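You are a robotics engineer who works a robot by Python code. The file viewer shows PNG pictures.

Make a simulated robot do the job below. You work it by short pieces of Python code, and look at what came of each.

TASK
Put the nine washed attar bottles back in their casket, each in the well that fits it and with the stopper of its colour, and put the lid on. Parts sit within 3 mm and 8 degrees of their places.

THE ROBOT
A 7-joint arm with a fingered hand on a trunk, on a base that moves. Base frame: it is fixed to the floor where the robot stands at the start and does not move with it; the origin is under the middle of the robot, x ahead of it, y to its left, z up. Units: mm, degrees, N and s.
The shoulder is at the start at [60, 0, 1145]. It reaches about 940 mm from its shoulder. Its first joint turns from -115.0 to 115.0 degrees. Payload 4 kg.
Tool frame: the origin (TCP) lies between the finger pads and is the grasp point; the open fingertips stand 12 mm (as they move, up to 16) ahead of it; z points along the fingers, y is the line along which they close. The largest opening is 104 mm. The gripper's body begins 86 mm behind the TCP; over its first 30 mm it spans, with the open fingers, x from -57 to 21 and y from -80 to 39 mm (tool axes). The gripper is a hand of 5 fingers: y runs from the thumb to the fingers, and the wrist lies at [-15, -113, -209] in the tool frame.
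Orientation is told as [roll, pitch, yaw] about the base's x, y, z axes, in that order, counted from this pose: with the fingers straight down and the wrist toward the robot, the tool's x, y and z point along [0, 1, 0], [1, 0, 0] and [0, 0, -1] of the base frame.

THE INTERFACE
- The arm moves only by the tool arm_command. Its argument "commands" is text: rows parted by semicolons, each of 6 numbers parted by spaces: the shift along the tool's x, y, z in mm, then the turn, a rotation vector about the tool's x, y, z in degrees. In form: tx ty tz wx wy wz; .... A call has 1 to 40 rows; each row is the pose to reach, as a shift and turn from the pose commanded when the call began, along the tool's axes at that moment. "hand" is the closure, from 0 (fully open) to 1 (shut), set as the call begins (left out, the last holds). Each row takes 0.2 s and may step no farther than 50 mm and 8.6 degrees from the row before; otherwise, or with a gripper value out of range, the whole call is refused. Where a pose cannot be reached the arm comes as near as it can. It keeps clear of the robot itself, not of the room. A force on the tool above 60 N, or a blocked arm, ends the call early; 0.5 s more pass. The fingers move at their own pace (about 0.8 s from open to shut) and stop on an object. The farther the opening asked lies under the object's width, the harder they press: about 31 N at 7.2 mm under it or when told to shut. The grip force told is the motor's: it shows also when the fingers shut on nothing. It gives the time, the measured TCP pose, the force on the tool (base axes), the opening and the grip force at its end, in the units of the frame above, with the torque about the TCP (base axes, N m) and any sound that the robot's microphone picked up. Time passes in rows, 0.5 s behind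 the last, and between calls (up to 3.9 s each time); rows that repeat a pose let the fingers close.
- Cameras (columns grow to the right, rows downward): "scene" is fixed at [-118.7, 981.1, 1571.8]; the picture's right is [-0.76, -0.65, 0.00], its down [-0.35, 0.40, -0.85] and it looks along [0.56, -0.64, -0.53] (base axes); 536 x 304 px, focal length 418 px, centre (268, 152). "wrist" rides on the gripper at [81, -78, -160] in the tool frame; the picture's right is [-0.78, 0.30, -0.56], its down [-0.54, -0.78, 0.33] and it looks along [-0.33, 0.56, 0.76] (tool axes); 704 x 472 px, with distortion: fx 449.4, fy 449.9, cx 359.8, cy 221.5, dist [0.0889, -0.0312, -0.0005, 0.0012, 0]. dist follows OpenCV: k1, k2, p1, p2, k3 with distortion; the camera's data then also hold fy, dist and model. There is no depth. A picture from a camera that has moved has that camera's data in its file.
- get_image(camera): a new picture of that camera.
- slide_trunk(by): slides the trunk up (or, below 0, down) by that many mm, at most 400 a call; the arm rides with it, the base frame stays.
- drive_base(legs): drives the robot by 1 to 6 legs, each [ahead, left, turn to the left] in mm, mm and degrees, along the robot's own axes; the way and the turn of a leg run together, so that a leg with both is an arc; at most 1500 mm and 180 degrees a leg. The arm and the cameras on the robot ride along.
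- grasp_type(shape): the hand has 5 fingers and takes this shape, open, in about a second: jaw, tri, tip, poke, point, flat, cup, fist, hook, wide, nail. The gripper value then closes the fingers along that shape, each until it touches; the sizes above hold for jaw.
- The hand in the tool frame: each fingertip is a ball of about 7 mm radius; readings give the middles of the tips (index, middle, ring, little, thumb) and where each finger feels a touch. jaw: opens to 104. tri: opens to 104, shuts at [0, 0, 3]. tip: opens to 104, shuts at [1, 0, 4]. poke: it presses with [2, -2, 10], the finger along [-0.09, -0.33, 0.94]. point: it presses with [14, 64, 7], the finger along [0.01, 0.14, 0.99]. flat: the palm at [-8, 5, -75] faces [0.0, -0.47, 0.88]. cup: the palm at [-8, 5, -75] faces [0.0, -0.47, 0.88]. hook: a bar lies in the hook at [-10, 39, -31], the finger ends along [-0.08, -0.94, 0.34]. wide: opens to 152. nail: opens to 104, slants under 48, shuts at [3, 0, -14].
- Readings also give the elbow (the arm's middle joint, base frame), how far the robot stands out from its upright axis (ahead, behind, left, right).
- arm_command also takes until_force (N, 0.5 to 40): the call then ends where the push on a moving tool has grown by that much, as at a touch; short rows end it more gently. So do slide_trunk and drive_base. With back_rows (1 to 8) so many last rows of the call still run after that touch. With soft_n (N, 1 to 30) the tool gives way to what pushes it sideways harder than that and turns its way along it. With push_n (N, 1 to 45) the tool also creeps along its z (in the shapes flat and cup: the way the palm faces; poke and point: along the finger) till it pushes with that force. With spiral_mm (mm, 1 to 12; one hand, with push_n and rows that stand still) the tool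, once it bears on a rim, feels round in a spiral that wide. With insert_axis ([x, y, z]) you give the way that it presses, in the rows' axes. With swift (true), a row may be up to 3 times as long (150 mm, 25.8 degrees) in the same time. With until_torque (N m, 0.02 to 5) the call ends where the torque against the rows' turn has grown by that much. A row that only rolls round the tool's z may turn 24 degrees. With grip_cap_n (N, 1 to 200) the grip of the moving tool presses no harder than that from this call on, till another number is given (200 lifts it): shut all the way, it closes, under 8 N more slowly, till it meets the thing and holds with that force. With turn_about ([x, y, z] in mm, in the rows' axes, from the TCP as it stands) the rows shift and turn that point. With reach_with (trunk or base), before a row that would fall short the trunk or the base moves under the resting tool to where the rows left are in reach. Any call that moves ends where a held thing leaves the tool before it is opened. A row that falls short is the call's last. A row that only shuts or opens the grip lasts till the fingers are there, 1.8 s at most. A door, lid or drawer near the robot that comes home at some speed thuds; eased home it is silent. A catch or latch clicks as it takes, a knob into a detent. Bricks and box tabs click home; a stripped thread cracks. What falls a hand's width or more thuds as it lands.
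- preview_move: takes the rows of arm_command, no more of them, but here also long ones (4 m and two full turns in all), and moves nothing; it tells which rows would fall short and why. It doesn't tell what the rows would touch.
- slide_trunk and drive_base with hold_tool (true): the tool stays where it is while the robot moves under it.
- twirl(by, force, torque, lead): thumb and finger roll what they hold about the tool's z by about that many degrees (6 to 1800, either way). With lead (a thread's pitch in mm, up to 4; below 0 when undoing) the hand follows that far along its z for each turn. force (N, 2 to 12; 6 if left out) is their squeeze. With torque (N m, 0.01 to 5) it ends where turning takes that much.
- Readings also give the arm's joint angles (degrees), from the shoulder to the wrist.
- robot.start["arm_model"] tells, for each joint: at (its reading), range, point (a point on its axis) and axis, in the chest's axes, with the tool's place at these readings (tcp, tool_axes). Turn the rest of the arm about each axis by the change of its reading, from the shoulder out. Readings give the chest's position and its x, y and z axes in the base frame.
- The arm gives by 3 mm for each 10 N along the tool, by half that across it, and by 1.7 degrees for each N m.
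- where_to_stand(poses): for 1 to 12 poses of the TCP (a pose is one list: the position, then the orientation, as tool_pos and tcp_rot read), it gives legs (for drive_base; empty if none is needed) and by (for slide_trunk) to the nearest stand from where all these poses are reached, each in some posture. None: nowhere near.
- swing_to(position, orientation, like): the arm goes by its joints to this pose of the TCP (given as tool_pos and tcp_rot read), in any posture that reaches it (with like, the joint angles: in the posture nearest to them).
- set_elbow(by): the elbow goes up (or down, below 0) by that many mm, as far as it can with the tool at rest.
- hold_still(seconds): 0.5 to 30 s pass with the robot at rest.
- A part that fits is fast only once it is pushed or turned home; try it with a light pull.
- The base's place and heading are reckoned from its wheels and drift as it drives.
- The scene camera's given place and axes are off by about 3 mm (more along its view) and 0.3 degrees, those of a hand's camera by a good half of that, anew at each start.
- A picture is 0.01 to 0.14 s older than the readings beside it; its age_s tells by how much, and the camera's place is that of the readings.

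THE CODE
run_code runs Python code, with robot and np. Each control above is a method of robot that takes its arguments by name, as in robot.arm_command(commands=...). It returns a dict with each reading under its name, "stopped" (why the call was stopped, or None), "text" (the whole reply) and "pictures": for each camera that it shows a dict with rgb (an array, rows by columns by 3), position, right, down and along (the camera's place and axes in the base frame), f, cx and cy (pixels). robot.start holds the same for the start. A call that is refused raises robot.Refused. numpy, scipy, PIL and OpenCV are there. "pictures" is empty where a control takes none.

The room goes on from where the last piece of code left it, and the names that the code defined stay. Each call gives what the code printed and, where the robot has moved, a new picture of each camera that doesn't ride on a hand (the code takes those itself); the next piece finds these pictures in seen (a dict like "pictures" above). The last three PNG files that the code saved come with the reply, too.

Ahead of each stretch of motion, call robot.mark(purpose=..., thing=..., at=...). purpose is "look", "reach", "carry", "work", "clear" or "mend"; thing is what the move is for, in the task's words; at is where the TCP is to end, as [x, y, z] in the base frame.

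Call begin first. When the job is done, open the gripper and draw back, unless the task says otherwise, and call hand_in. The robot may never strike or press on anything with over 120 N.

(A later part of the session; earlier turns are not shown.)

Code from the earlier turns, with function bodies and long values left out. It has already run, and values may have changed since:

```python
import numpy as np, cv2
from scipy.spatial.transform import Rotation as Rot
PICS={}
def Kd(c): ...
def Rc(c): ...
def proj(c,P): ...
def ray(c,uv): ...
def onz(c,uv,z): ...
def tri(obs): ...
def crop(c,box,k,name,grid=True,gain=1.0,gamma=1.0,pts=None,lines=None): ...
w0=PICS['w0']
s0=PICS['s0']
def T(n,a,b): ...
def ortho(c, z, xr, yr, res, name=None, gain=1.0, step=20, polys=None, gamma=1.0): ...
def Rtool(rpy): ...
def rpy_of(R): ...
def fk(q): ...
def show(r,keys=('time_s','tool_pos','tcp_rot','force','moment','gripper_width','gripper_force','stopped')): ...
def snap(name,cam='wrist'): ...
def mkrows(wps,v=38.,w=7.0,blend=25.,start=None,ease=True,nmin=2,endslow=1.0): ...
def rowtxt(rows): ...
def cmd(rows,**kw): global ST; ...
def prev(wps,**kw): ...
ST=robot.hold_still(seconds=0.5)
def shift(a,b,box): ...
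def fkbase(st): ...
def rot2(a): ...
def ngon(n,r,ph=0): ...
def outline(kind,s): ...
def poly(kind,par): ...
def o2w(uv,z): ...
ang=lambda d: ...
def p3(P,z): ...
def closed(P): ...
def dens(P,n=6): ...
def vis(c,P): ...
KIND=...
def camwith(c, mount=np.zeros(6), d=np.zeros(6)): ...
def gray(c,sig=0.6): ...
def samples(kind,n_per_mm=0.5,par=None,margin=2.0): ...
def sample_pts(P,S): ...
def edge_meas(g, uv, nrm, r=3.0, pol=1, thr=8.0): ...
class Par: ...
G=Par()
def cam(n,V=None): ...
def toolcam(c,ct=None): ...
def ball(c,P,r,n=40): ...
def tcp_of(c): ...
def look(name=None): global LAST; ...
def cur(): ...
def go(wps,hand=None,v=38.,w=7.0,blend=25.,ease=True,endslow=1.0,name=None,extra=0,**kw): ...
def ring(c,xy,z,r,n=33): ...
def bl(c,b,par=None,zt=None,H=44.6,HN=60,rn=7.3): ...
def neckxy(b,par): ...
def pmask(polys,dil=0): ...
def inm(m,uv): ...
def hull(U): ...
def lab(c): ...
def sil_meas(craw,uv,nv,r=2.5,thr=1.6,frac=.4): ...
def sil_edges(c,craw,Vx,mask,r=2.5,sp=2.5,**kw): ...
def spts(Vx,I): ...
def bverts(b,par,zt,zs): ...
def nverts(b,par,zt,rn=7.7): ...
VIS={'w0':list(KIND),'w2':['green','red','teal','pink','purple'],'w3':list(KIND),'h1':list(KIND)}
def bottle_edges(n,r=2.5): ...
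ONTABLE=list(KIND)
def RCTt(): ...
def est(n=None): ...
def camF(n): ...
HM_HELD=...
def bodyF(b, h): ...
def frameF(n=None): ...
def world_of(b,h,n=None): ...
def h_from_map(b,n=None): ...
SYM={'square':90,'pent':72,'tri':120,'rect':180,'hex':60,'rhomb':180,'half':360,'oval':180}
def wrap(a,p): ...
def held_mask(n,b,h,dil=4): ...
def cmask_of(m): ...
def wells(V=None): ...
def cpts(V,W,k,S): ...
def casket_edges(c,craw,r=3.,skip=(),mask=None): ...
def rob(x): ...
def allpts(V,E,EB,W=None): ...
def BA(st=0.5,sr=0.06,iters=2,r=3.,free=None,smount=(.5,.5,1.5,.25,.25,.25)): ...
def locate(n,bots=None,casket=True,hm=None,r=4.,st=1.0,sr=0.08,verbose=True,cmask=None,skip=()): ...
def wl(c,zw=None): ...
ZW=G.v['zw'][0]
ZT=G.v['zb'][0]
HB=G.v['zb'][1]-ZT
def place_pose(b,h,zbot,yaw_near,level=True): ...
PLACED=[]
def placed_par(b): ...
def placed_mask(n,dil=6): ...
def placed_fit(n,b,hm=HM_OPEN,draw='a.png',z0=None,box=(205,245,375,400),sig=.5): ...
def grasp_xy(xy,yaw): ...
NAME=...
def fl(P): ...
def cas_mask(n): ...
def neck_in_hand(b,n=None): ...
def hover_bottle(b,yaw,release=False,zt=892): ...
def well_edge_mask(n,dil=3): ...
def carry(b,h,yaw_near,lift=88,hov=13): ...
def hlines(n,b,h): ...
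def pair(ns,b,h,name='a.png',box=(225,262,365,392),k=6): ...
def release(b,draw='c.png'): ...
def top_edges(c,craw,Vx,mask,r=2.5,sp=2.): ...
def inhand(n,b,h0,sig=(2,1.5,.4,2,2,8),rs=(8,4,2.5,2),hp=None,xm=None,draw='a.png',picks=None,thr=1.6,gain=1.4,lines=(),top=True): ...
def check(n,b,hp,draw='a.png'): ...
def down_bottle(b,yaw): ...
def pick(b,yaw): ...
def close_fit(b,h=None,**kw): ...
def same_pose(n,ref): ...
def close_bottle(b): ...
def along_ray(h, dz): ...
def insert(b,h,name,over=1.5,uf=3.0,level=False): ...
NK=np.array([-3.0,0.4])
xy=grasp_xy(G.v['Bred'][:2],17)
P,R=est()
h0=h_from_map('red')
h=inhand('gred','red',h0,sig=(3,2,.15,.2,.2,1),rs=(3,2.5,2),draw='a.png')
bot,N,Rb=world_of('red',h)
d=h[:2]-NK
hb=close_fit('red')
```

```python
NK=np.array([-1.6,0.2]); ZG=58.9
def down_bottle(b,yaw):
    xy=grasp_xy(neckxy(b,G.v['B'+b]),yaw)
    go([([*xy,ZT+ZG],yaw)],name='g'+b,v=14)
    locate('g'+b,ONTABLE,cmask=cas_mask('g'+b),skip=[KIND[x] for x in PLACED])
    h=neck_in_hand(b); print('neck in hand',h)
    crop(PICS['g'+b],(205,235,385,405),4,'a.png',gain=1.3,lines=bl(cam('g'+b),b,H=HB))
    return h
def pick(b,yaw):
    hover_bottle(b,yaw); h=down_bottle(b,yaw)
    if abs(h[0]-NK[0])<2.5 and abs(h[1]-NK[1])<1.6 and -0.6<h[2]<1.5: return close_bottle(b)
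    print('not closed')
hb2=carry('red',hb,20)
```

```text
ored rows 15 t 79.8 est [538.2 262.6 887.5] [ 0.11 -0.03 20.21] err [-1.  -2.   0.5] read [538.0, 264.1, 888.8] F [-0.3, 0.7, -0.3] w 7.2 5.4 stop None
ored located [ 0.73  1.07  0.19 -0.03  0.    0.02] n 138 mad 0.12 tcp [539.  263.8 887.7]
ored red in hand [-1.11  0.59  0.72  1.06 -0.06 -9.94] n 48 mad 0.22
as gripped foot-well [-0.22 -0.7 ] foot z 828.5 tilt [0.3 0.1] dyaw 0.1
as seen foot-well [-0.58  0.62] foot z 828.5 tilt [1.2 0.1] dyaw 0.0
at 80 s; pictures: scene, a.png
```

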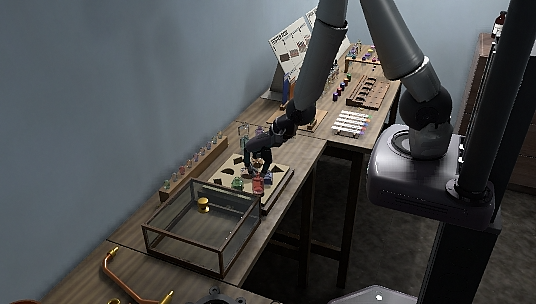

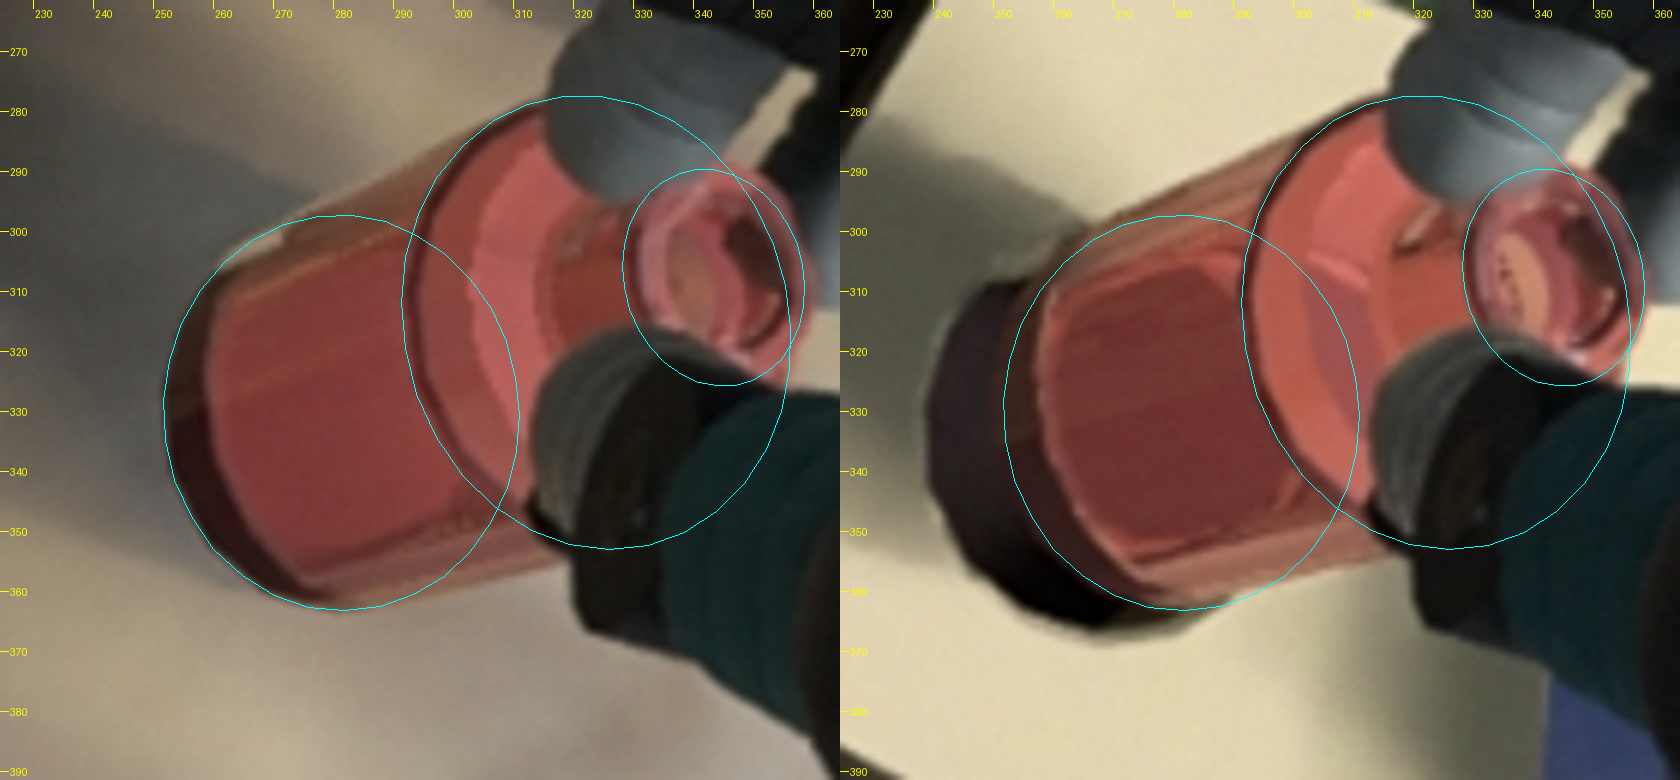

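```python
r_=insert('red',along_ray(.2*hb+.8*hb2,-.3),'ired')
```

```text
before: foot-well [-0.38  0.29] z 828.2
ired located [ 0.67  1.36  0.41 -0.03 -0.01 -0.  ] n 110 mad 0.09 tcp [540.1 264.9 852.3]
t 83.4 stop stopped in row 14: the force on the tool changed by as much as was asked; the commanded pose now lies on the row's line, as far along as the tool got F [-0.5, -1.0, -0.3] M [0.03, -0.03, 0.03] w 8.5 6.7 foot (if not slipped) [0.72 1.37] above floor 0.5 None
at 83 s; pictures: scene, a.png
```

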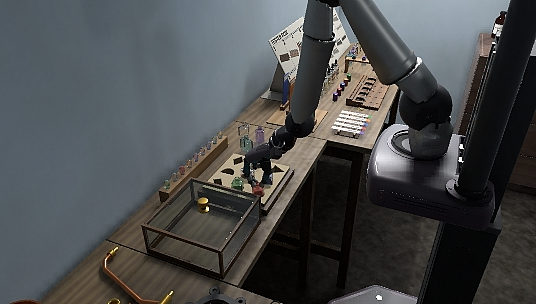

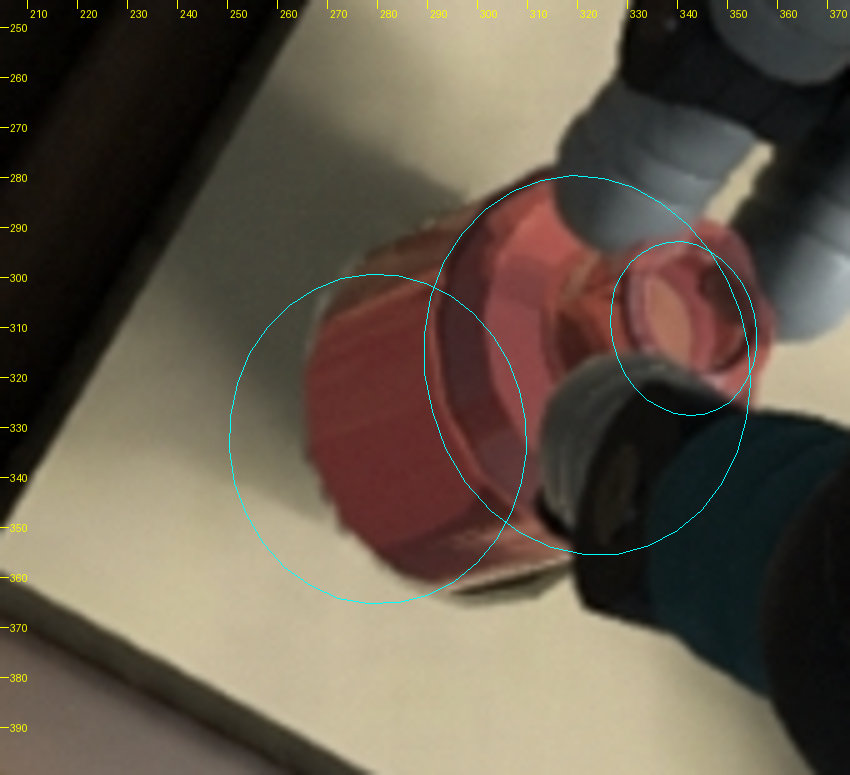

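```python
NT=rot2(-17.3)
def nt(P): P=np.atleast_2d(P); return np.c_[P[:,:2]@NT.T,P[:,2:]].round(0)
c0=cam('w0')
print('yellow',nt(G.v['Byellow'][:2]),'clear',nt(neckxy('clear',G.v['Bclear'])))
print('plate corners',nt(onz(c0,[(388,150),(385,286)],ZT+4)))
print('green strip foot',nt(onz(c0,[(402,268)],ZT+14)),'holder',nt(onz(c0,[(390,263)],ZT+14)))
print('wall line',nt(onz(cam('w3'),[(409,121),(290,12)],ZT)))
for z in (880,900,920): print(z,'green top (scene)',nt(onz(s0,[(315,93)],z)),'foot',nt(onz(s0,[(311.5,122)],805)))
crop(w0,(360,130,520,330),6,'a.png',gain=1.5)
crop(s0,(260,60,340,150),10,'b.png',gain=1.3)
```

```text
yellow [[ 649. -306.]] clear [[ 803. -242.]]
plate corners [[ 772. -374.  787.]
 [ 572. -375.  787.]]
green strip foot [[ 597. -394.  797.]] holder [[ 599. -375.  797.]]
wall line [[ 898. -343.  783.]
 [ 909. -169.  783.]]
880 green top (scene) [[ 628. -539.  880.]] foot [[ 603. -431.  805.]]
900 green top (scene) [[ 615. -495.  900.]] foot [[ 603. -431.  805.]]
920 green top (scene) [[ 602. -452.  920.]] foot [[ 603. -431.  805.]]
at 83 s; pictures: a.png, b.png
```

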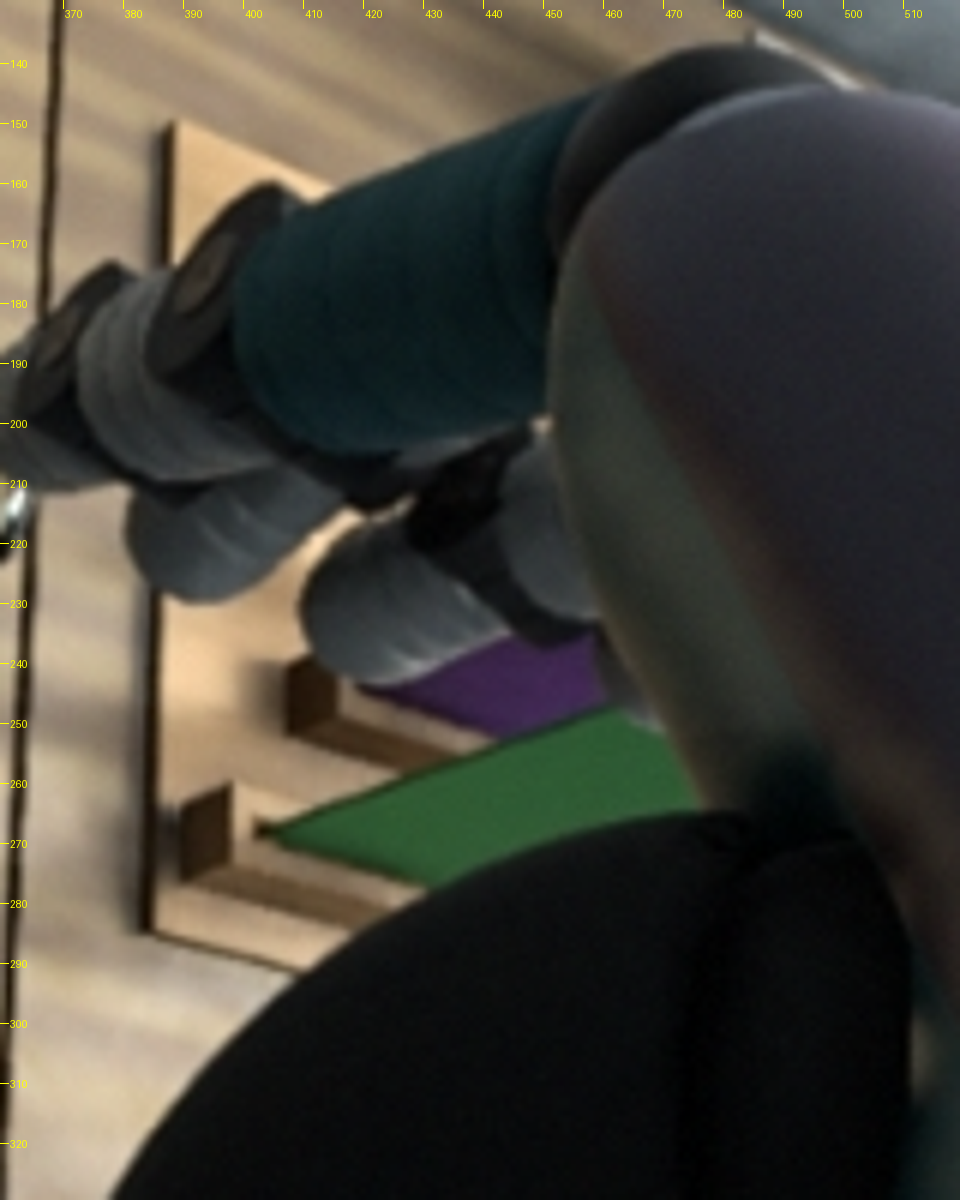

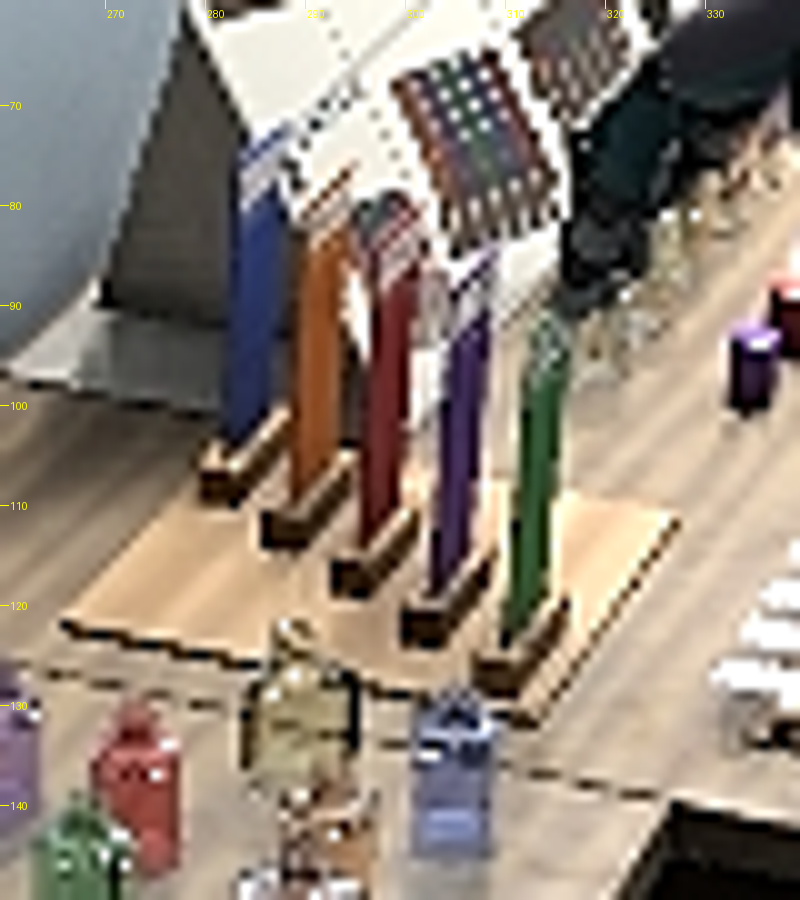

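```python
release('red')
hb=pick('yellow',18)
```

```text
rred located [ 1.06  0.16 -0.74  0.02 -0.01 -0.01] n 113 mad 0.12 tcp [540.6 264.5 851.8]
rred red in well: dx,dy,dyaw,foot z [4.0000e-02 1.6000e-01 0.0000e+00 7.9242e+02] 18
hyellow rows 15 t 89.0 est [710.4 -97.  863.1] [ 0.08 -0.03 17.71] err [-1.6  1.4  0.1] read [711.7, -99.6, 864.8] F [-0.4, 0.3, 0.8] w 35.3 0.1 stop None
hyellow located [ 0.03 -1.95  0.81  0.   -0.05  0.09] n 290 mad 0.34 tcp [710.5 -99.2 864.1]
neck in hand [ -0.04   0.41 -21.31]
gyellow rows 4 t 90.3 est [711.2 -98.  842.2] [-0.    0.13 17.82] err [-0.7  0.5  0.6] read [711.5, -97.7, 842.7] F [0.3, 0.2, -0.3] w 35.3 0.1 stop None
gyellow located [ 0.25 -0.15 -0.7   0.   -0.01 -0.02] n 277 mad 0.34 tcp [711.5 -98.2 841.6]
neck in hand [-1.27 -0.24  1.2 ]
w 7.1 7.0 [[4.7, 5.9, 3.9], [-6.3, 7.3, 4.6], None, None, [-0.1, -6.1, 3.9]]
cyellow yellow in hand [ 2.400e-01  3.000e-02  1.320e+00 -5.900e-01  4.100e-01  6.891e+01] n 116 mad 0.13
at 92 s; pictures: scene, c.png, a.png, b.png
```

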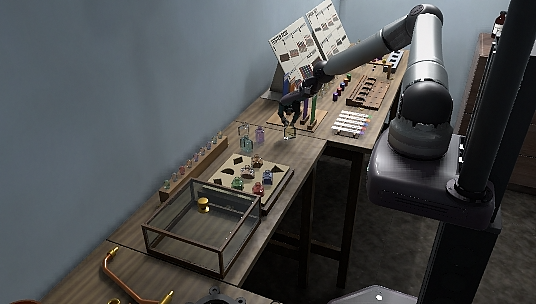

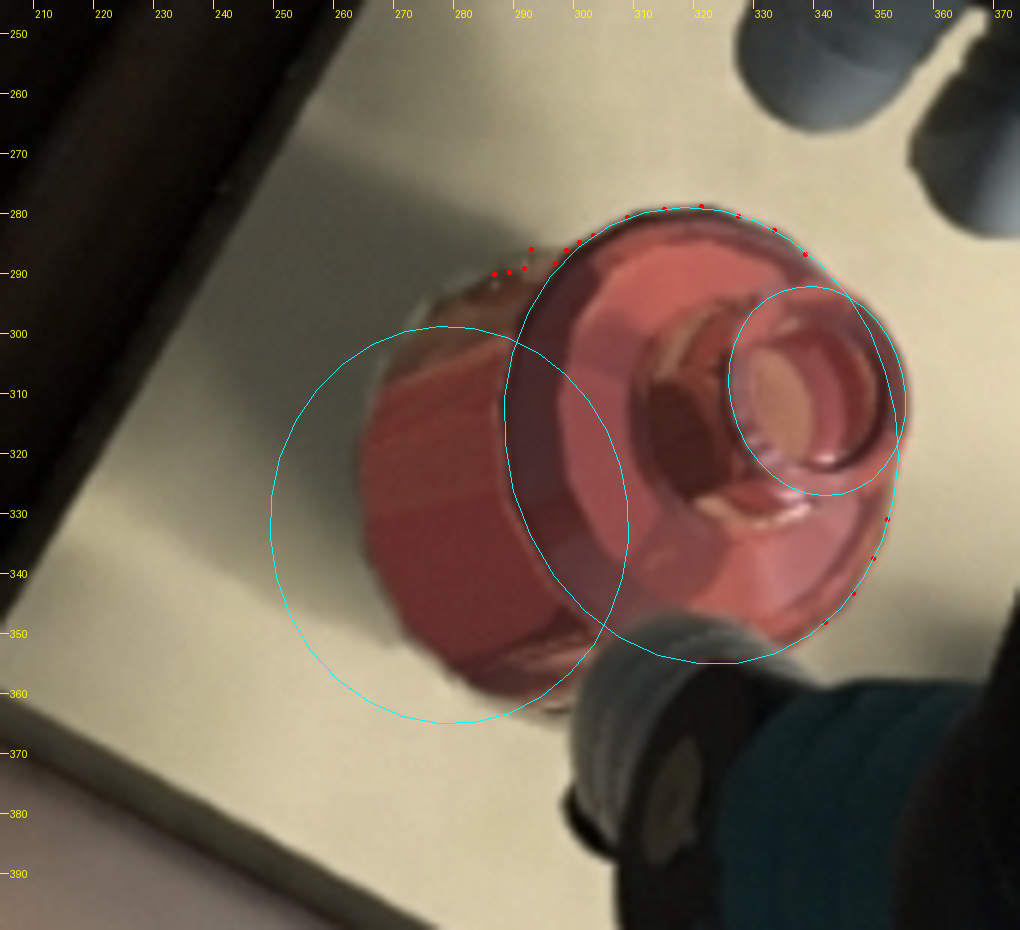

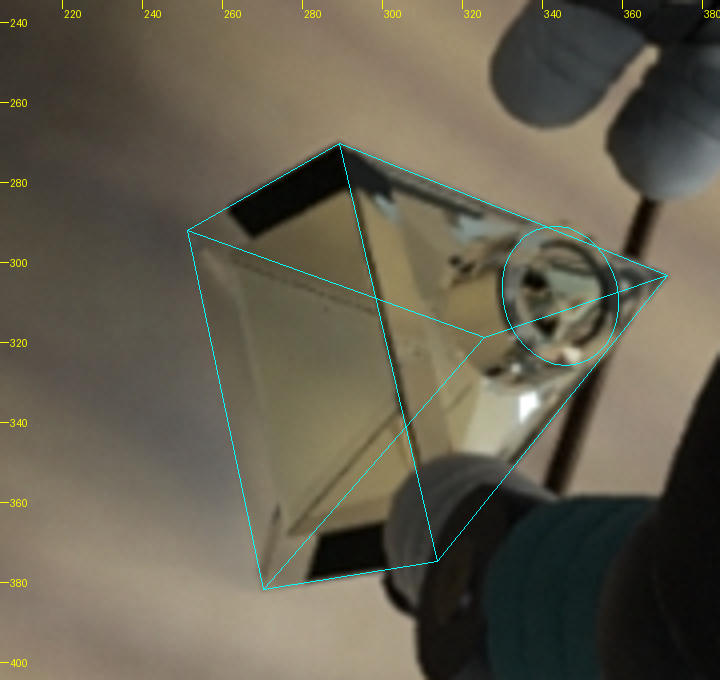

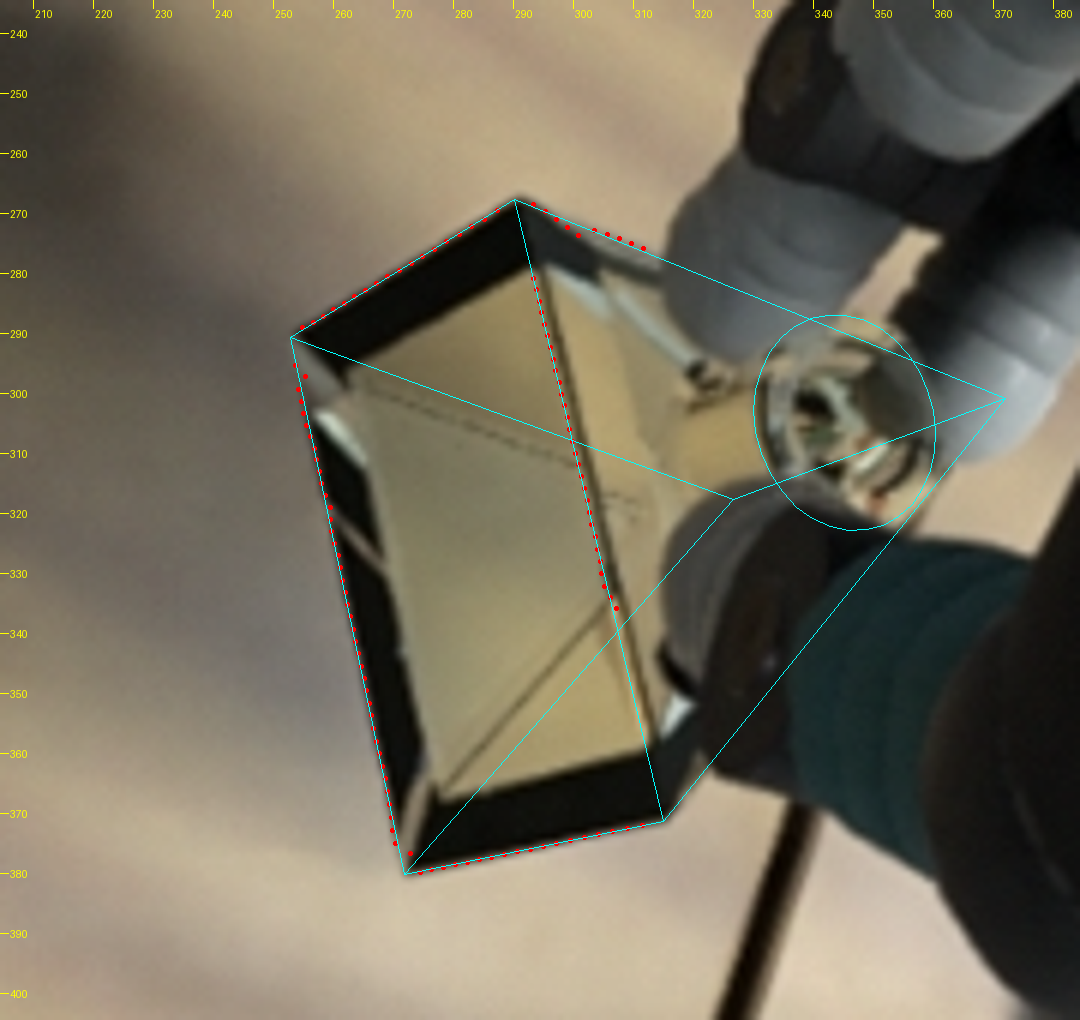

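```python
NK=np.array([-1.0,0.1])
hb2=carry('yellow',hb,9)
```

```text
oyellow rows 14 t 95.4 est [577.7 135.2 886.8] [0.17 0.05 8.96] err [-0.9  0.1  0.4] read [576.4, 134.8, 887.8] F [-0.1, -0.4, -0.5] w 6.1 7.6 stop None
oyellow located [ 0.08 -0.53 -0.45  0.06 -0.03 -0.03] n 190 mad 0.13 tcp [577.7 134.5 886.4]
oyellow yellow in hand [-0.13  0.34  1.25 -2.05  1.82 69.62] n 89 mad 0.29
as gripped foot-well [-1.01 -0.5 ] foot z 827.7 tilt [0.3 0.6] dyaw 0.5
as seen foot-well [-2.65 -1.99] foot z 827.7 tilt [1.1 2.4] dyaw 1.3
at 95 s; pictures: scene, a.png
```

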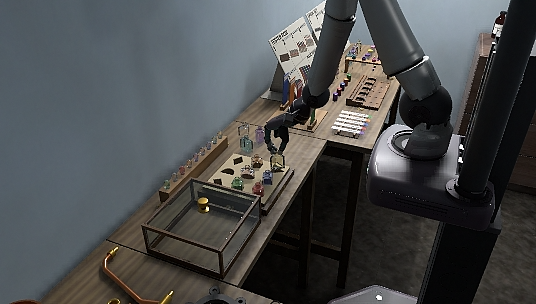

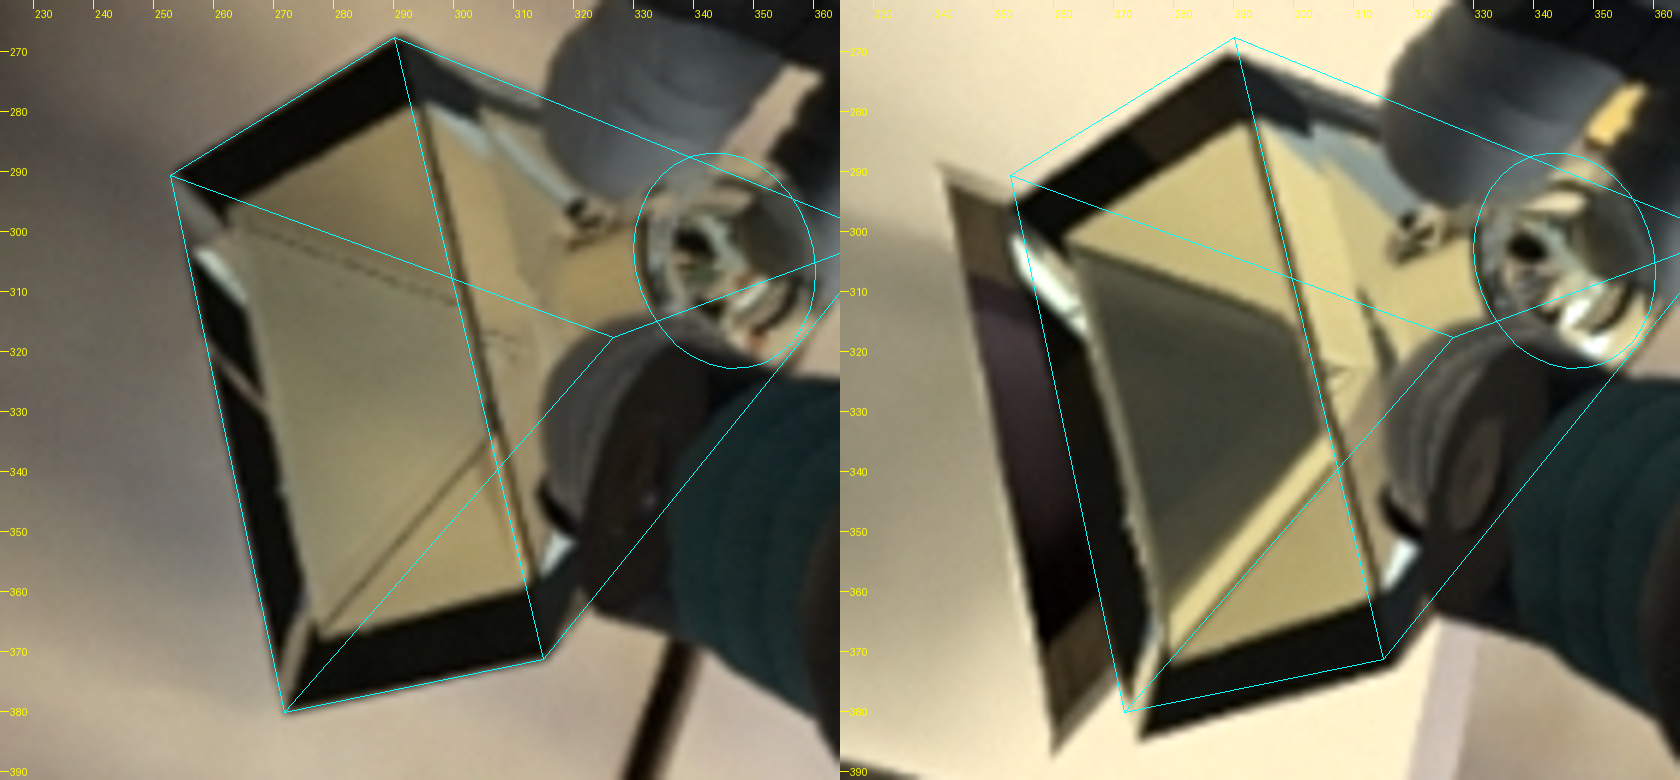

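```python
hp=hb2.copy(); hp[2]=hb[2]-.3
hb3=inhand('oyellow','yellow',hp,hp=hp,rs=(2,1.5),sig=(1,1,.2,2,2,3),draw='b.png',xm=well_edge_mask('oyellow'),picks=[(289,270),(317.3,373),(274,385.7),(252,294.7)])
bot,N,Rb=world_of('yellow',hb3); print(bot-[*wells()['tri'][:2],ZW+1],Rot.from_matrix(Rb).as_euler('xyz',degrees=True))
```

```text
oyellow yellow in hand [ 0.11  0.18  1.08 -1.91  2.   69.89] n 91 mad 0.29
[-2.59372663 -1.99352343 12.77178514] [ 1.33770035  2.36590615 78.82179245]
at 95 s; pictures: b.png
```

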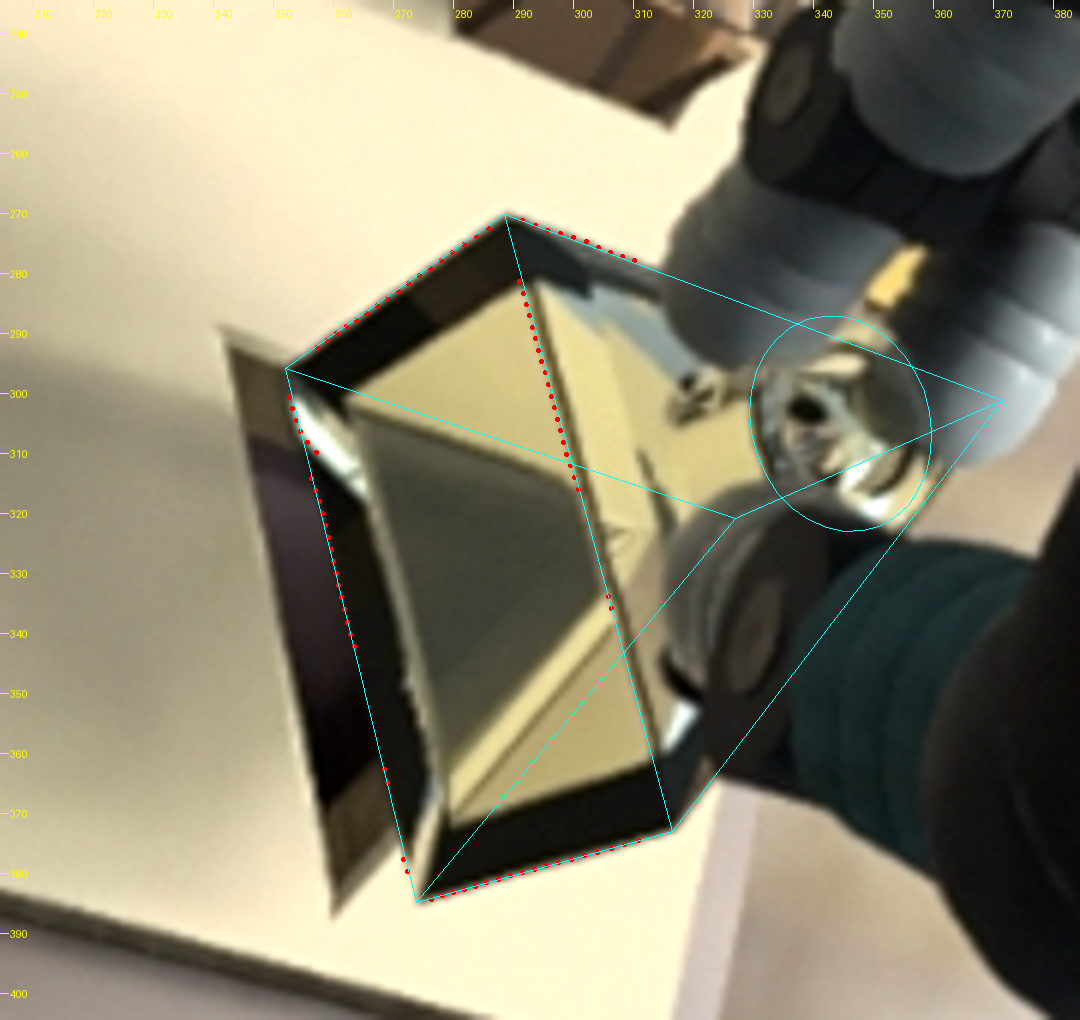

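```python
def lower(b,h,name,hov=5.,level=True):
    Pp,Rp=place_pose(b,h,ZW+1+hov,rpy_of(est()[1])[2],level)
    go([(Pp,Rp)],name=name,v=5,w=2)
    m=np.maximum(held_mask(name,b,h,7),placed_mask(name))
    locate(name,[],cmask=cmask_of(m),hm=HM_HELD,skip=[KIND[x] for x in PLACED]); W=wells()[KIND[b]]
    h2=inhand(name,b,h,hp=h,rs=(2,1.5),sig=(.5,.5,.2,.7,.7,1.),draw=None,xm=well_edge_mask(name,4))
    for hh,s in ((h,'as before'),(h2,'as seen')):
        bot,N,Rb=world_of(b,hh,name); eu=Rot.from_matrix(Rb).as_euler('xyz',degrees=True)
        print(s,'foot-well',(bot[:2]-W[:2]).round(2),'foot z',bot[2].round(1),'tilt',eu[:2].round(1),'dyaw',round(wrap(eu[2]-W[2],SYM.get(KIND[b],1)),1))
    pair(['o'+b,name],b,h,'a.png')
    return h2
hb4=lower('yellow',hb3,'lyellow')
```

```text
lyellow rows 4 t 97.3 est [578.2 134.5 879.6] [ 1.57 -2.17  7.22] err [-0.2  0.1  0.9] read [577.6, 133.8, 879.3] F [0.3, 0.2, -1.4] w 6.1 7.3 stop None
lyellow located [ 0.02 -0.48 -0.89  0.04  0.    0.01] n 182 mad 0.13 tcp [578.1 134.  878.7]
lyellow yellow in hand [ 3.000e-02  3.100e-01  1.060e+00 -2.240e+00  2.090e+00  6.966e+01] n 86 mad 0.22
as before foot-well [-0.11 -0.77] foot z 819.7 tilt [-0.2  0.3] dyaw -0.2
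as seen foot-well [-0.26 -1.01] foot z 819.7 tilt [-0.3  0.6] dyaw -0.4
at 97 s; pictures: scene, a.png
```

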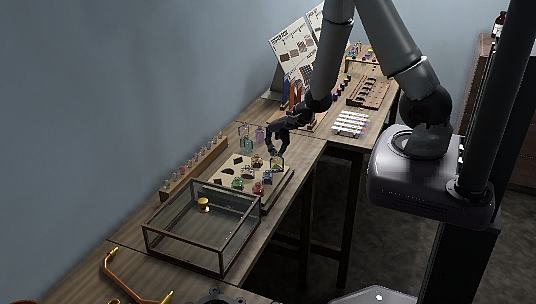

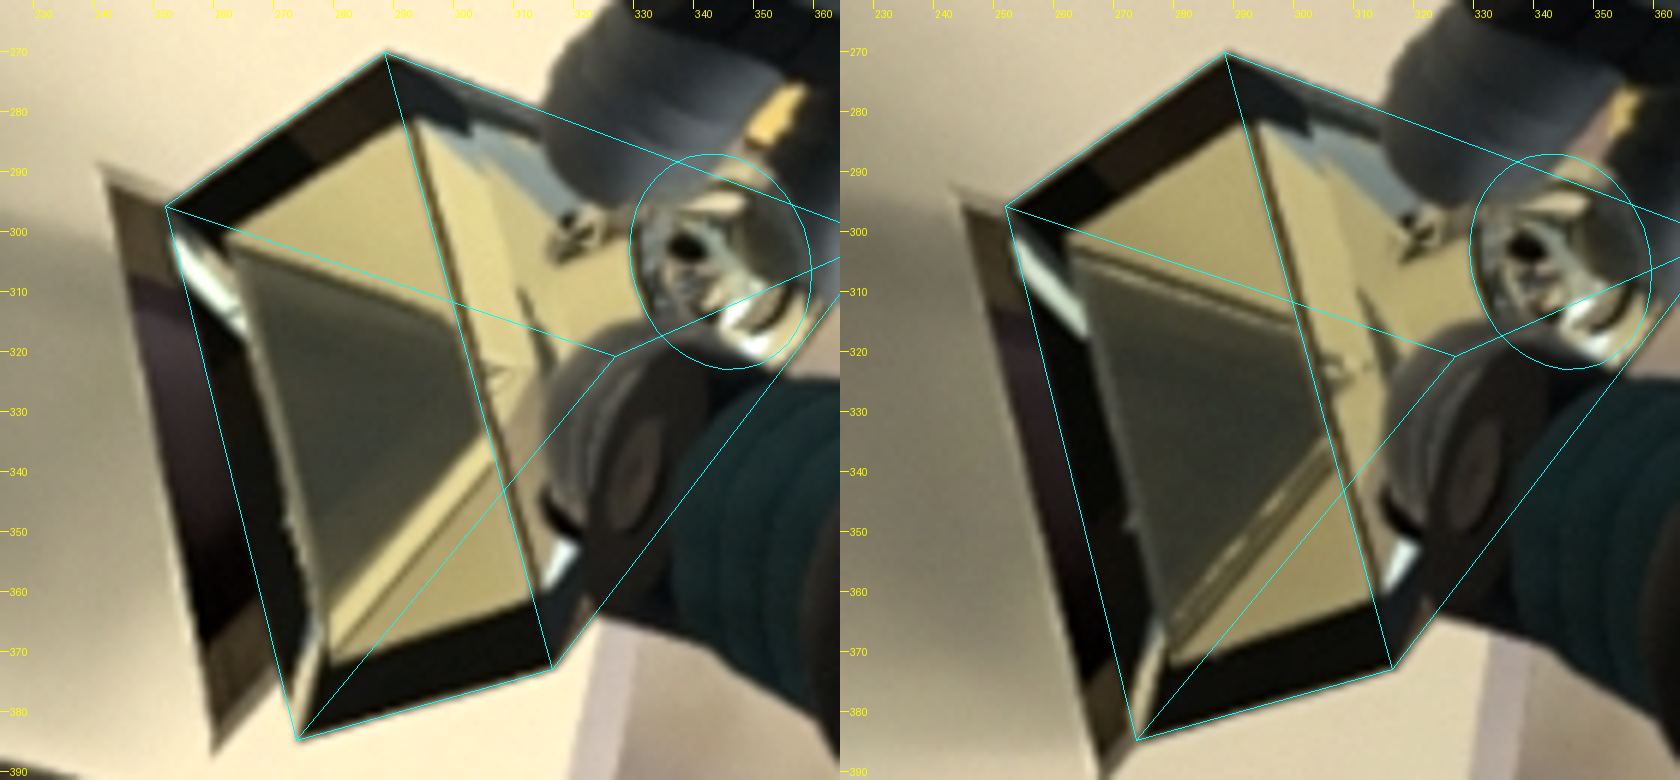

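```python
r_=insert('yellow',(hb3+hb4)/2,'iyellow',level=True,uf=3.5)
```

```text
before: foot-well [-0.19 -0.89] z 819.7
iyellow located [ 0.84 -0.9  -0.76  0.03 -0.02  0.01] n 147 mad 0.13 tcp [579.2 134.9 851.6]
t 100.5 stop stopped in row 12: the force on the tool changed by as much as was asked; the commanded pose now lies on the row's line, as far along as the tool got F [-0.2, 0.2, -0.2] M [0.03, 0.01, -0.01] w 7.5 7.5 foot (if not slipped) [0.86 0.76] above floor 0.5 None
at 100 s; pictures: scene, a.png
```

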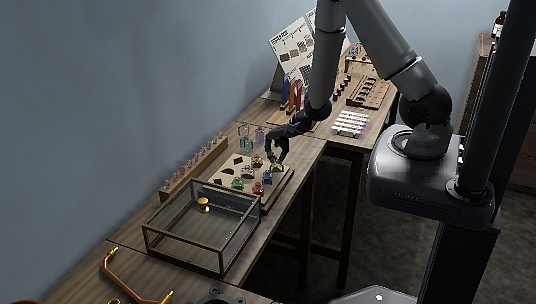

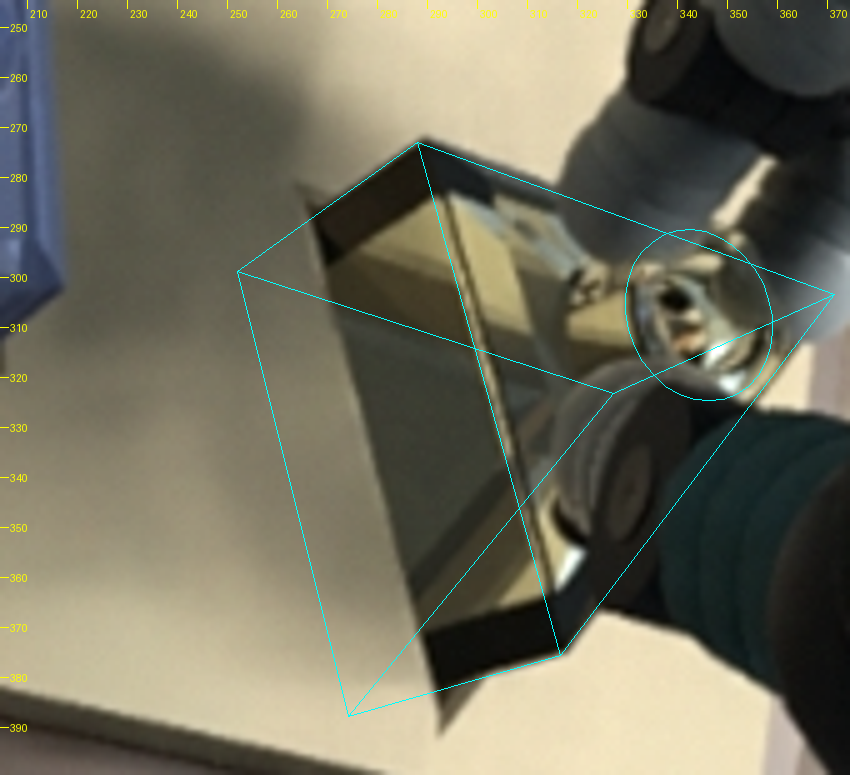

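```python
release('yellow')
hb=pick('teal',36)
```

```text
ryellow located [ 0.76 -0.96 -0.68  0.03 -0.03  0.01] n 143 mad 0.11 tcp [579.1 134.8 851.3]
ryellow yellow in well: dx,dy,dyaw,foot z [ 3.0000e-02 -1.1000e-01  1.9000e-01  7.9382e+02] 58
hteal rows 9 t 104.7 est [763.4  75.  861.8] [ 0.19  0.17 35.86] err [-1.4 -0.5 -1.2] read [764.1, 75.3, 862.3] F [-0.4, -0.1, -0.7] w 36.0 0.0 stop None
hteal located [ 1.04  0.38 -0.37  0.03 -0.03 -0.02] n 189 mad 0.21 tcp [764.5  75.3 861.5]
neck in hand [ -0.5    0.04 -18.7 ]
gteal rows 4 t 107.0 est [765.3  75.5 841.4] [-0.11 -0.26 36.31] err [ 0.5 -0.  -0.3] read [766.1, 76.0, 843.1] F [0.1, 0.6, 0.6] w 36.0 0.0 stop None
gteal located [ 0.27  0.93  0.2   0.01 -0.01  0.03] n 184 mad 0.21 tcp [765.6  76.4 841.6]
neck in hand [-2.14 -0.1   1.15]
w 6.5 5.7 [[5.2, 5.1, 4.9], [-6.1, 8.2, 4.5], None, None, [-1.8, -7.2, 2.8]]
cteal teal in hand [ -0.75  -0.21   1.26  -1.86   0.98 -33.77] n 102 mad 0.15
at 109 s; pictures: scene, c.png, a.png, b.png
```

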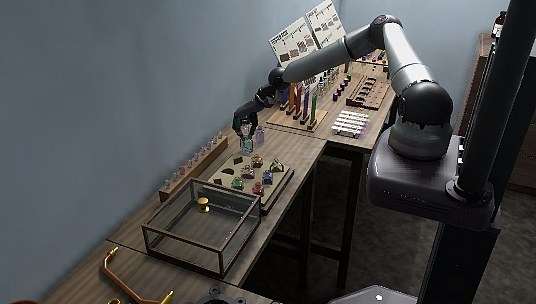

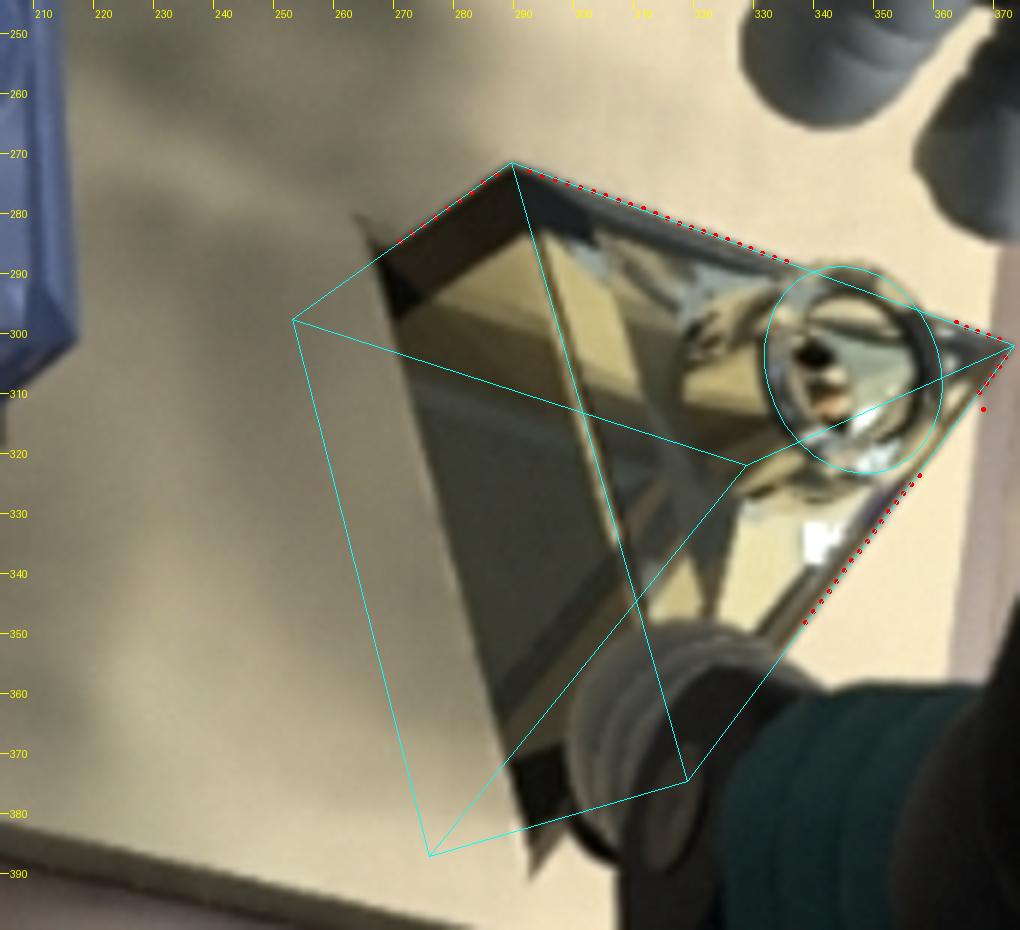

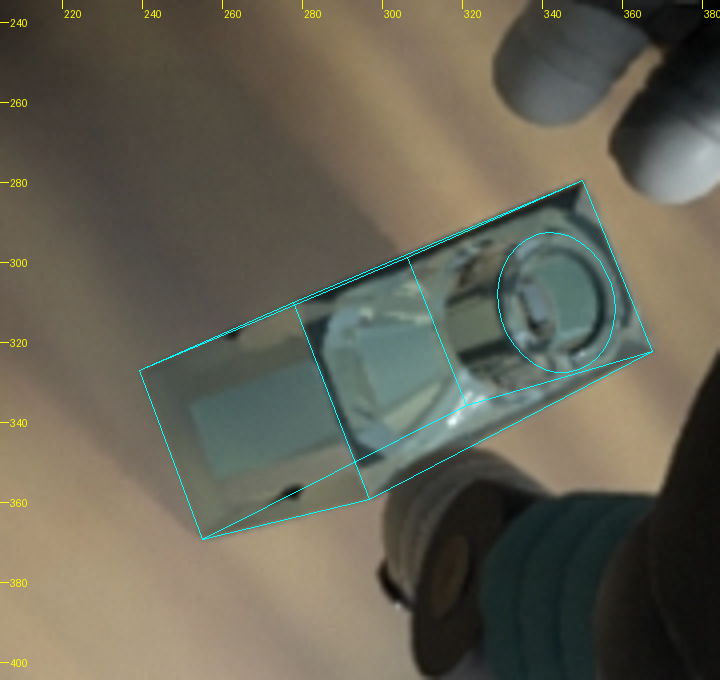

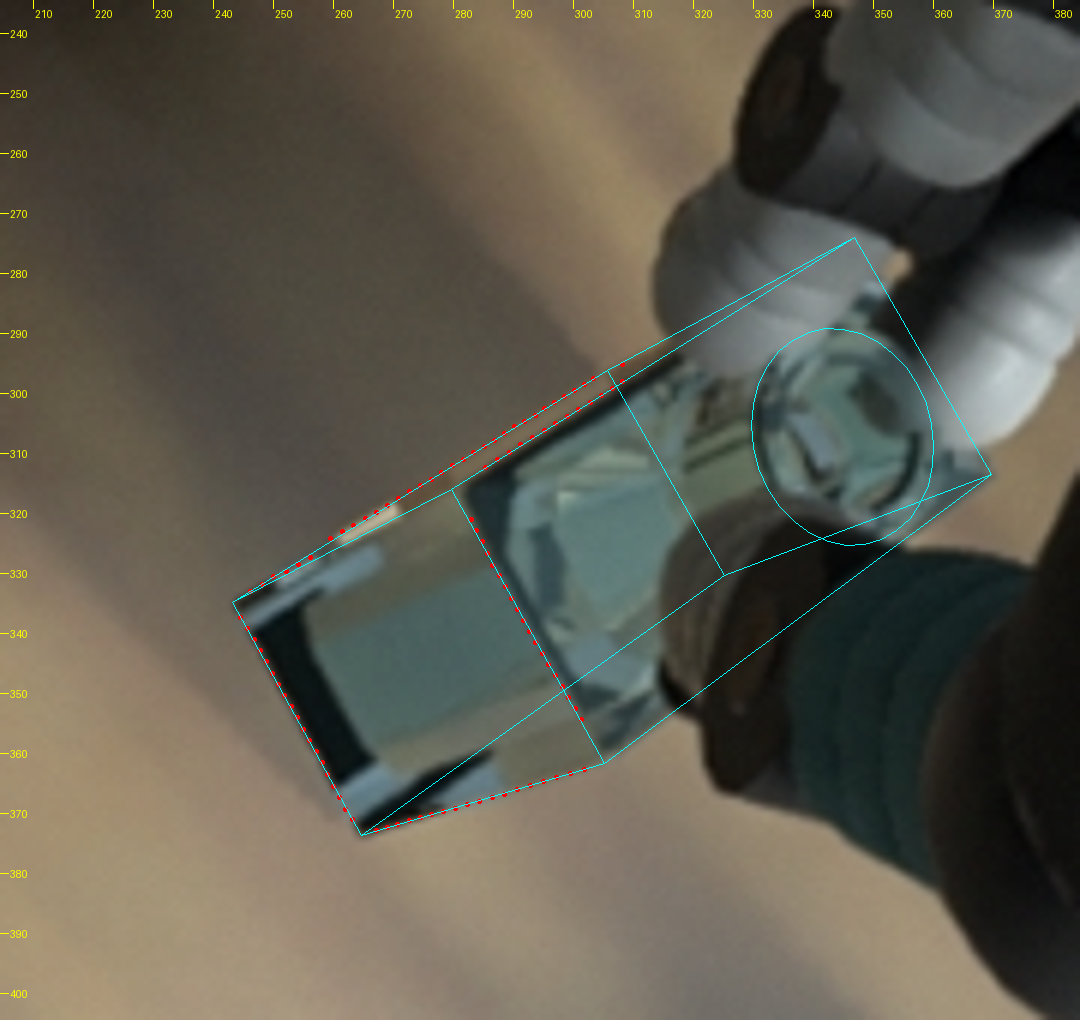

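```python
hb2=carry('teal',hb,0)
```

```text
oteal rows 13 t 112.8 est [666.9 305.1 885.9] [ 1.57 -0.77 -3.68] err [-1.9 -0.1 -0.6] read [666.8, 305.1, 887.0] F [0.3, 0.8, -0.2] w 5.6 7.6 stop None
oteal located [ 0.89 -0.28  0.46 -0.02 -0.02  0.  ] n 35 mad 0.09 tcp [667.8 304.8 886.4]
oteal teal in hand [ -1.03   0.     1.22  -0.52   0.23 -34.86] n 50 mad 0.29
as gripped foot-well [-1.1  -0.72] foot z 827.7 tilt [-0.3 -0. ] dyaw 0.3
as seen foot-well [-0.5   0.86] foot z 827.7 tilt [1.2 0.1] dyaw -0.8
at 113 s; pictures: scene, a.png
```

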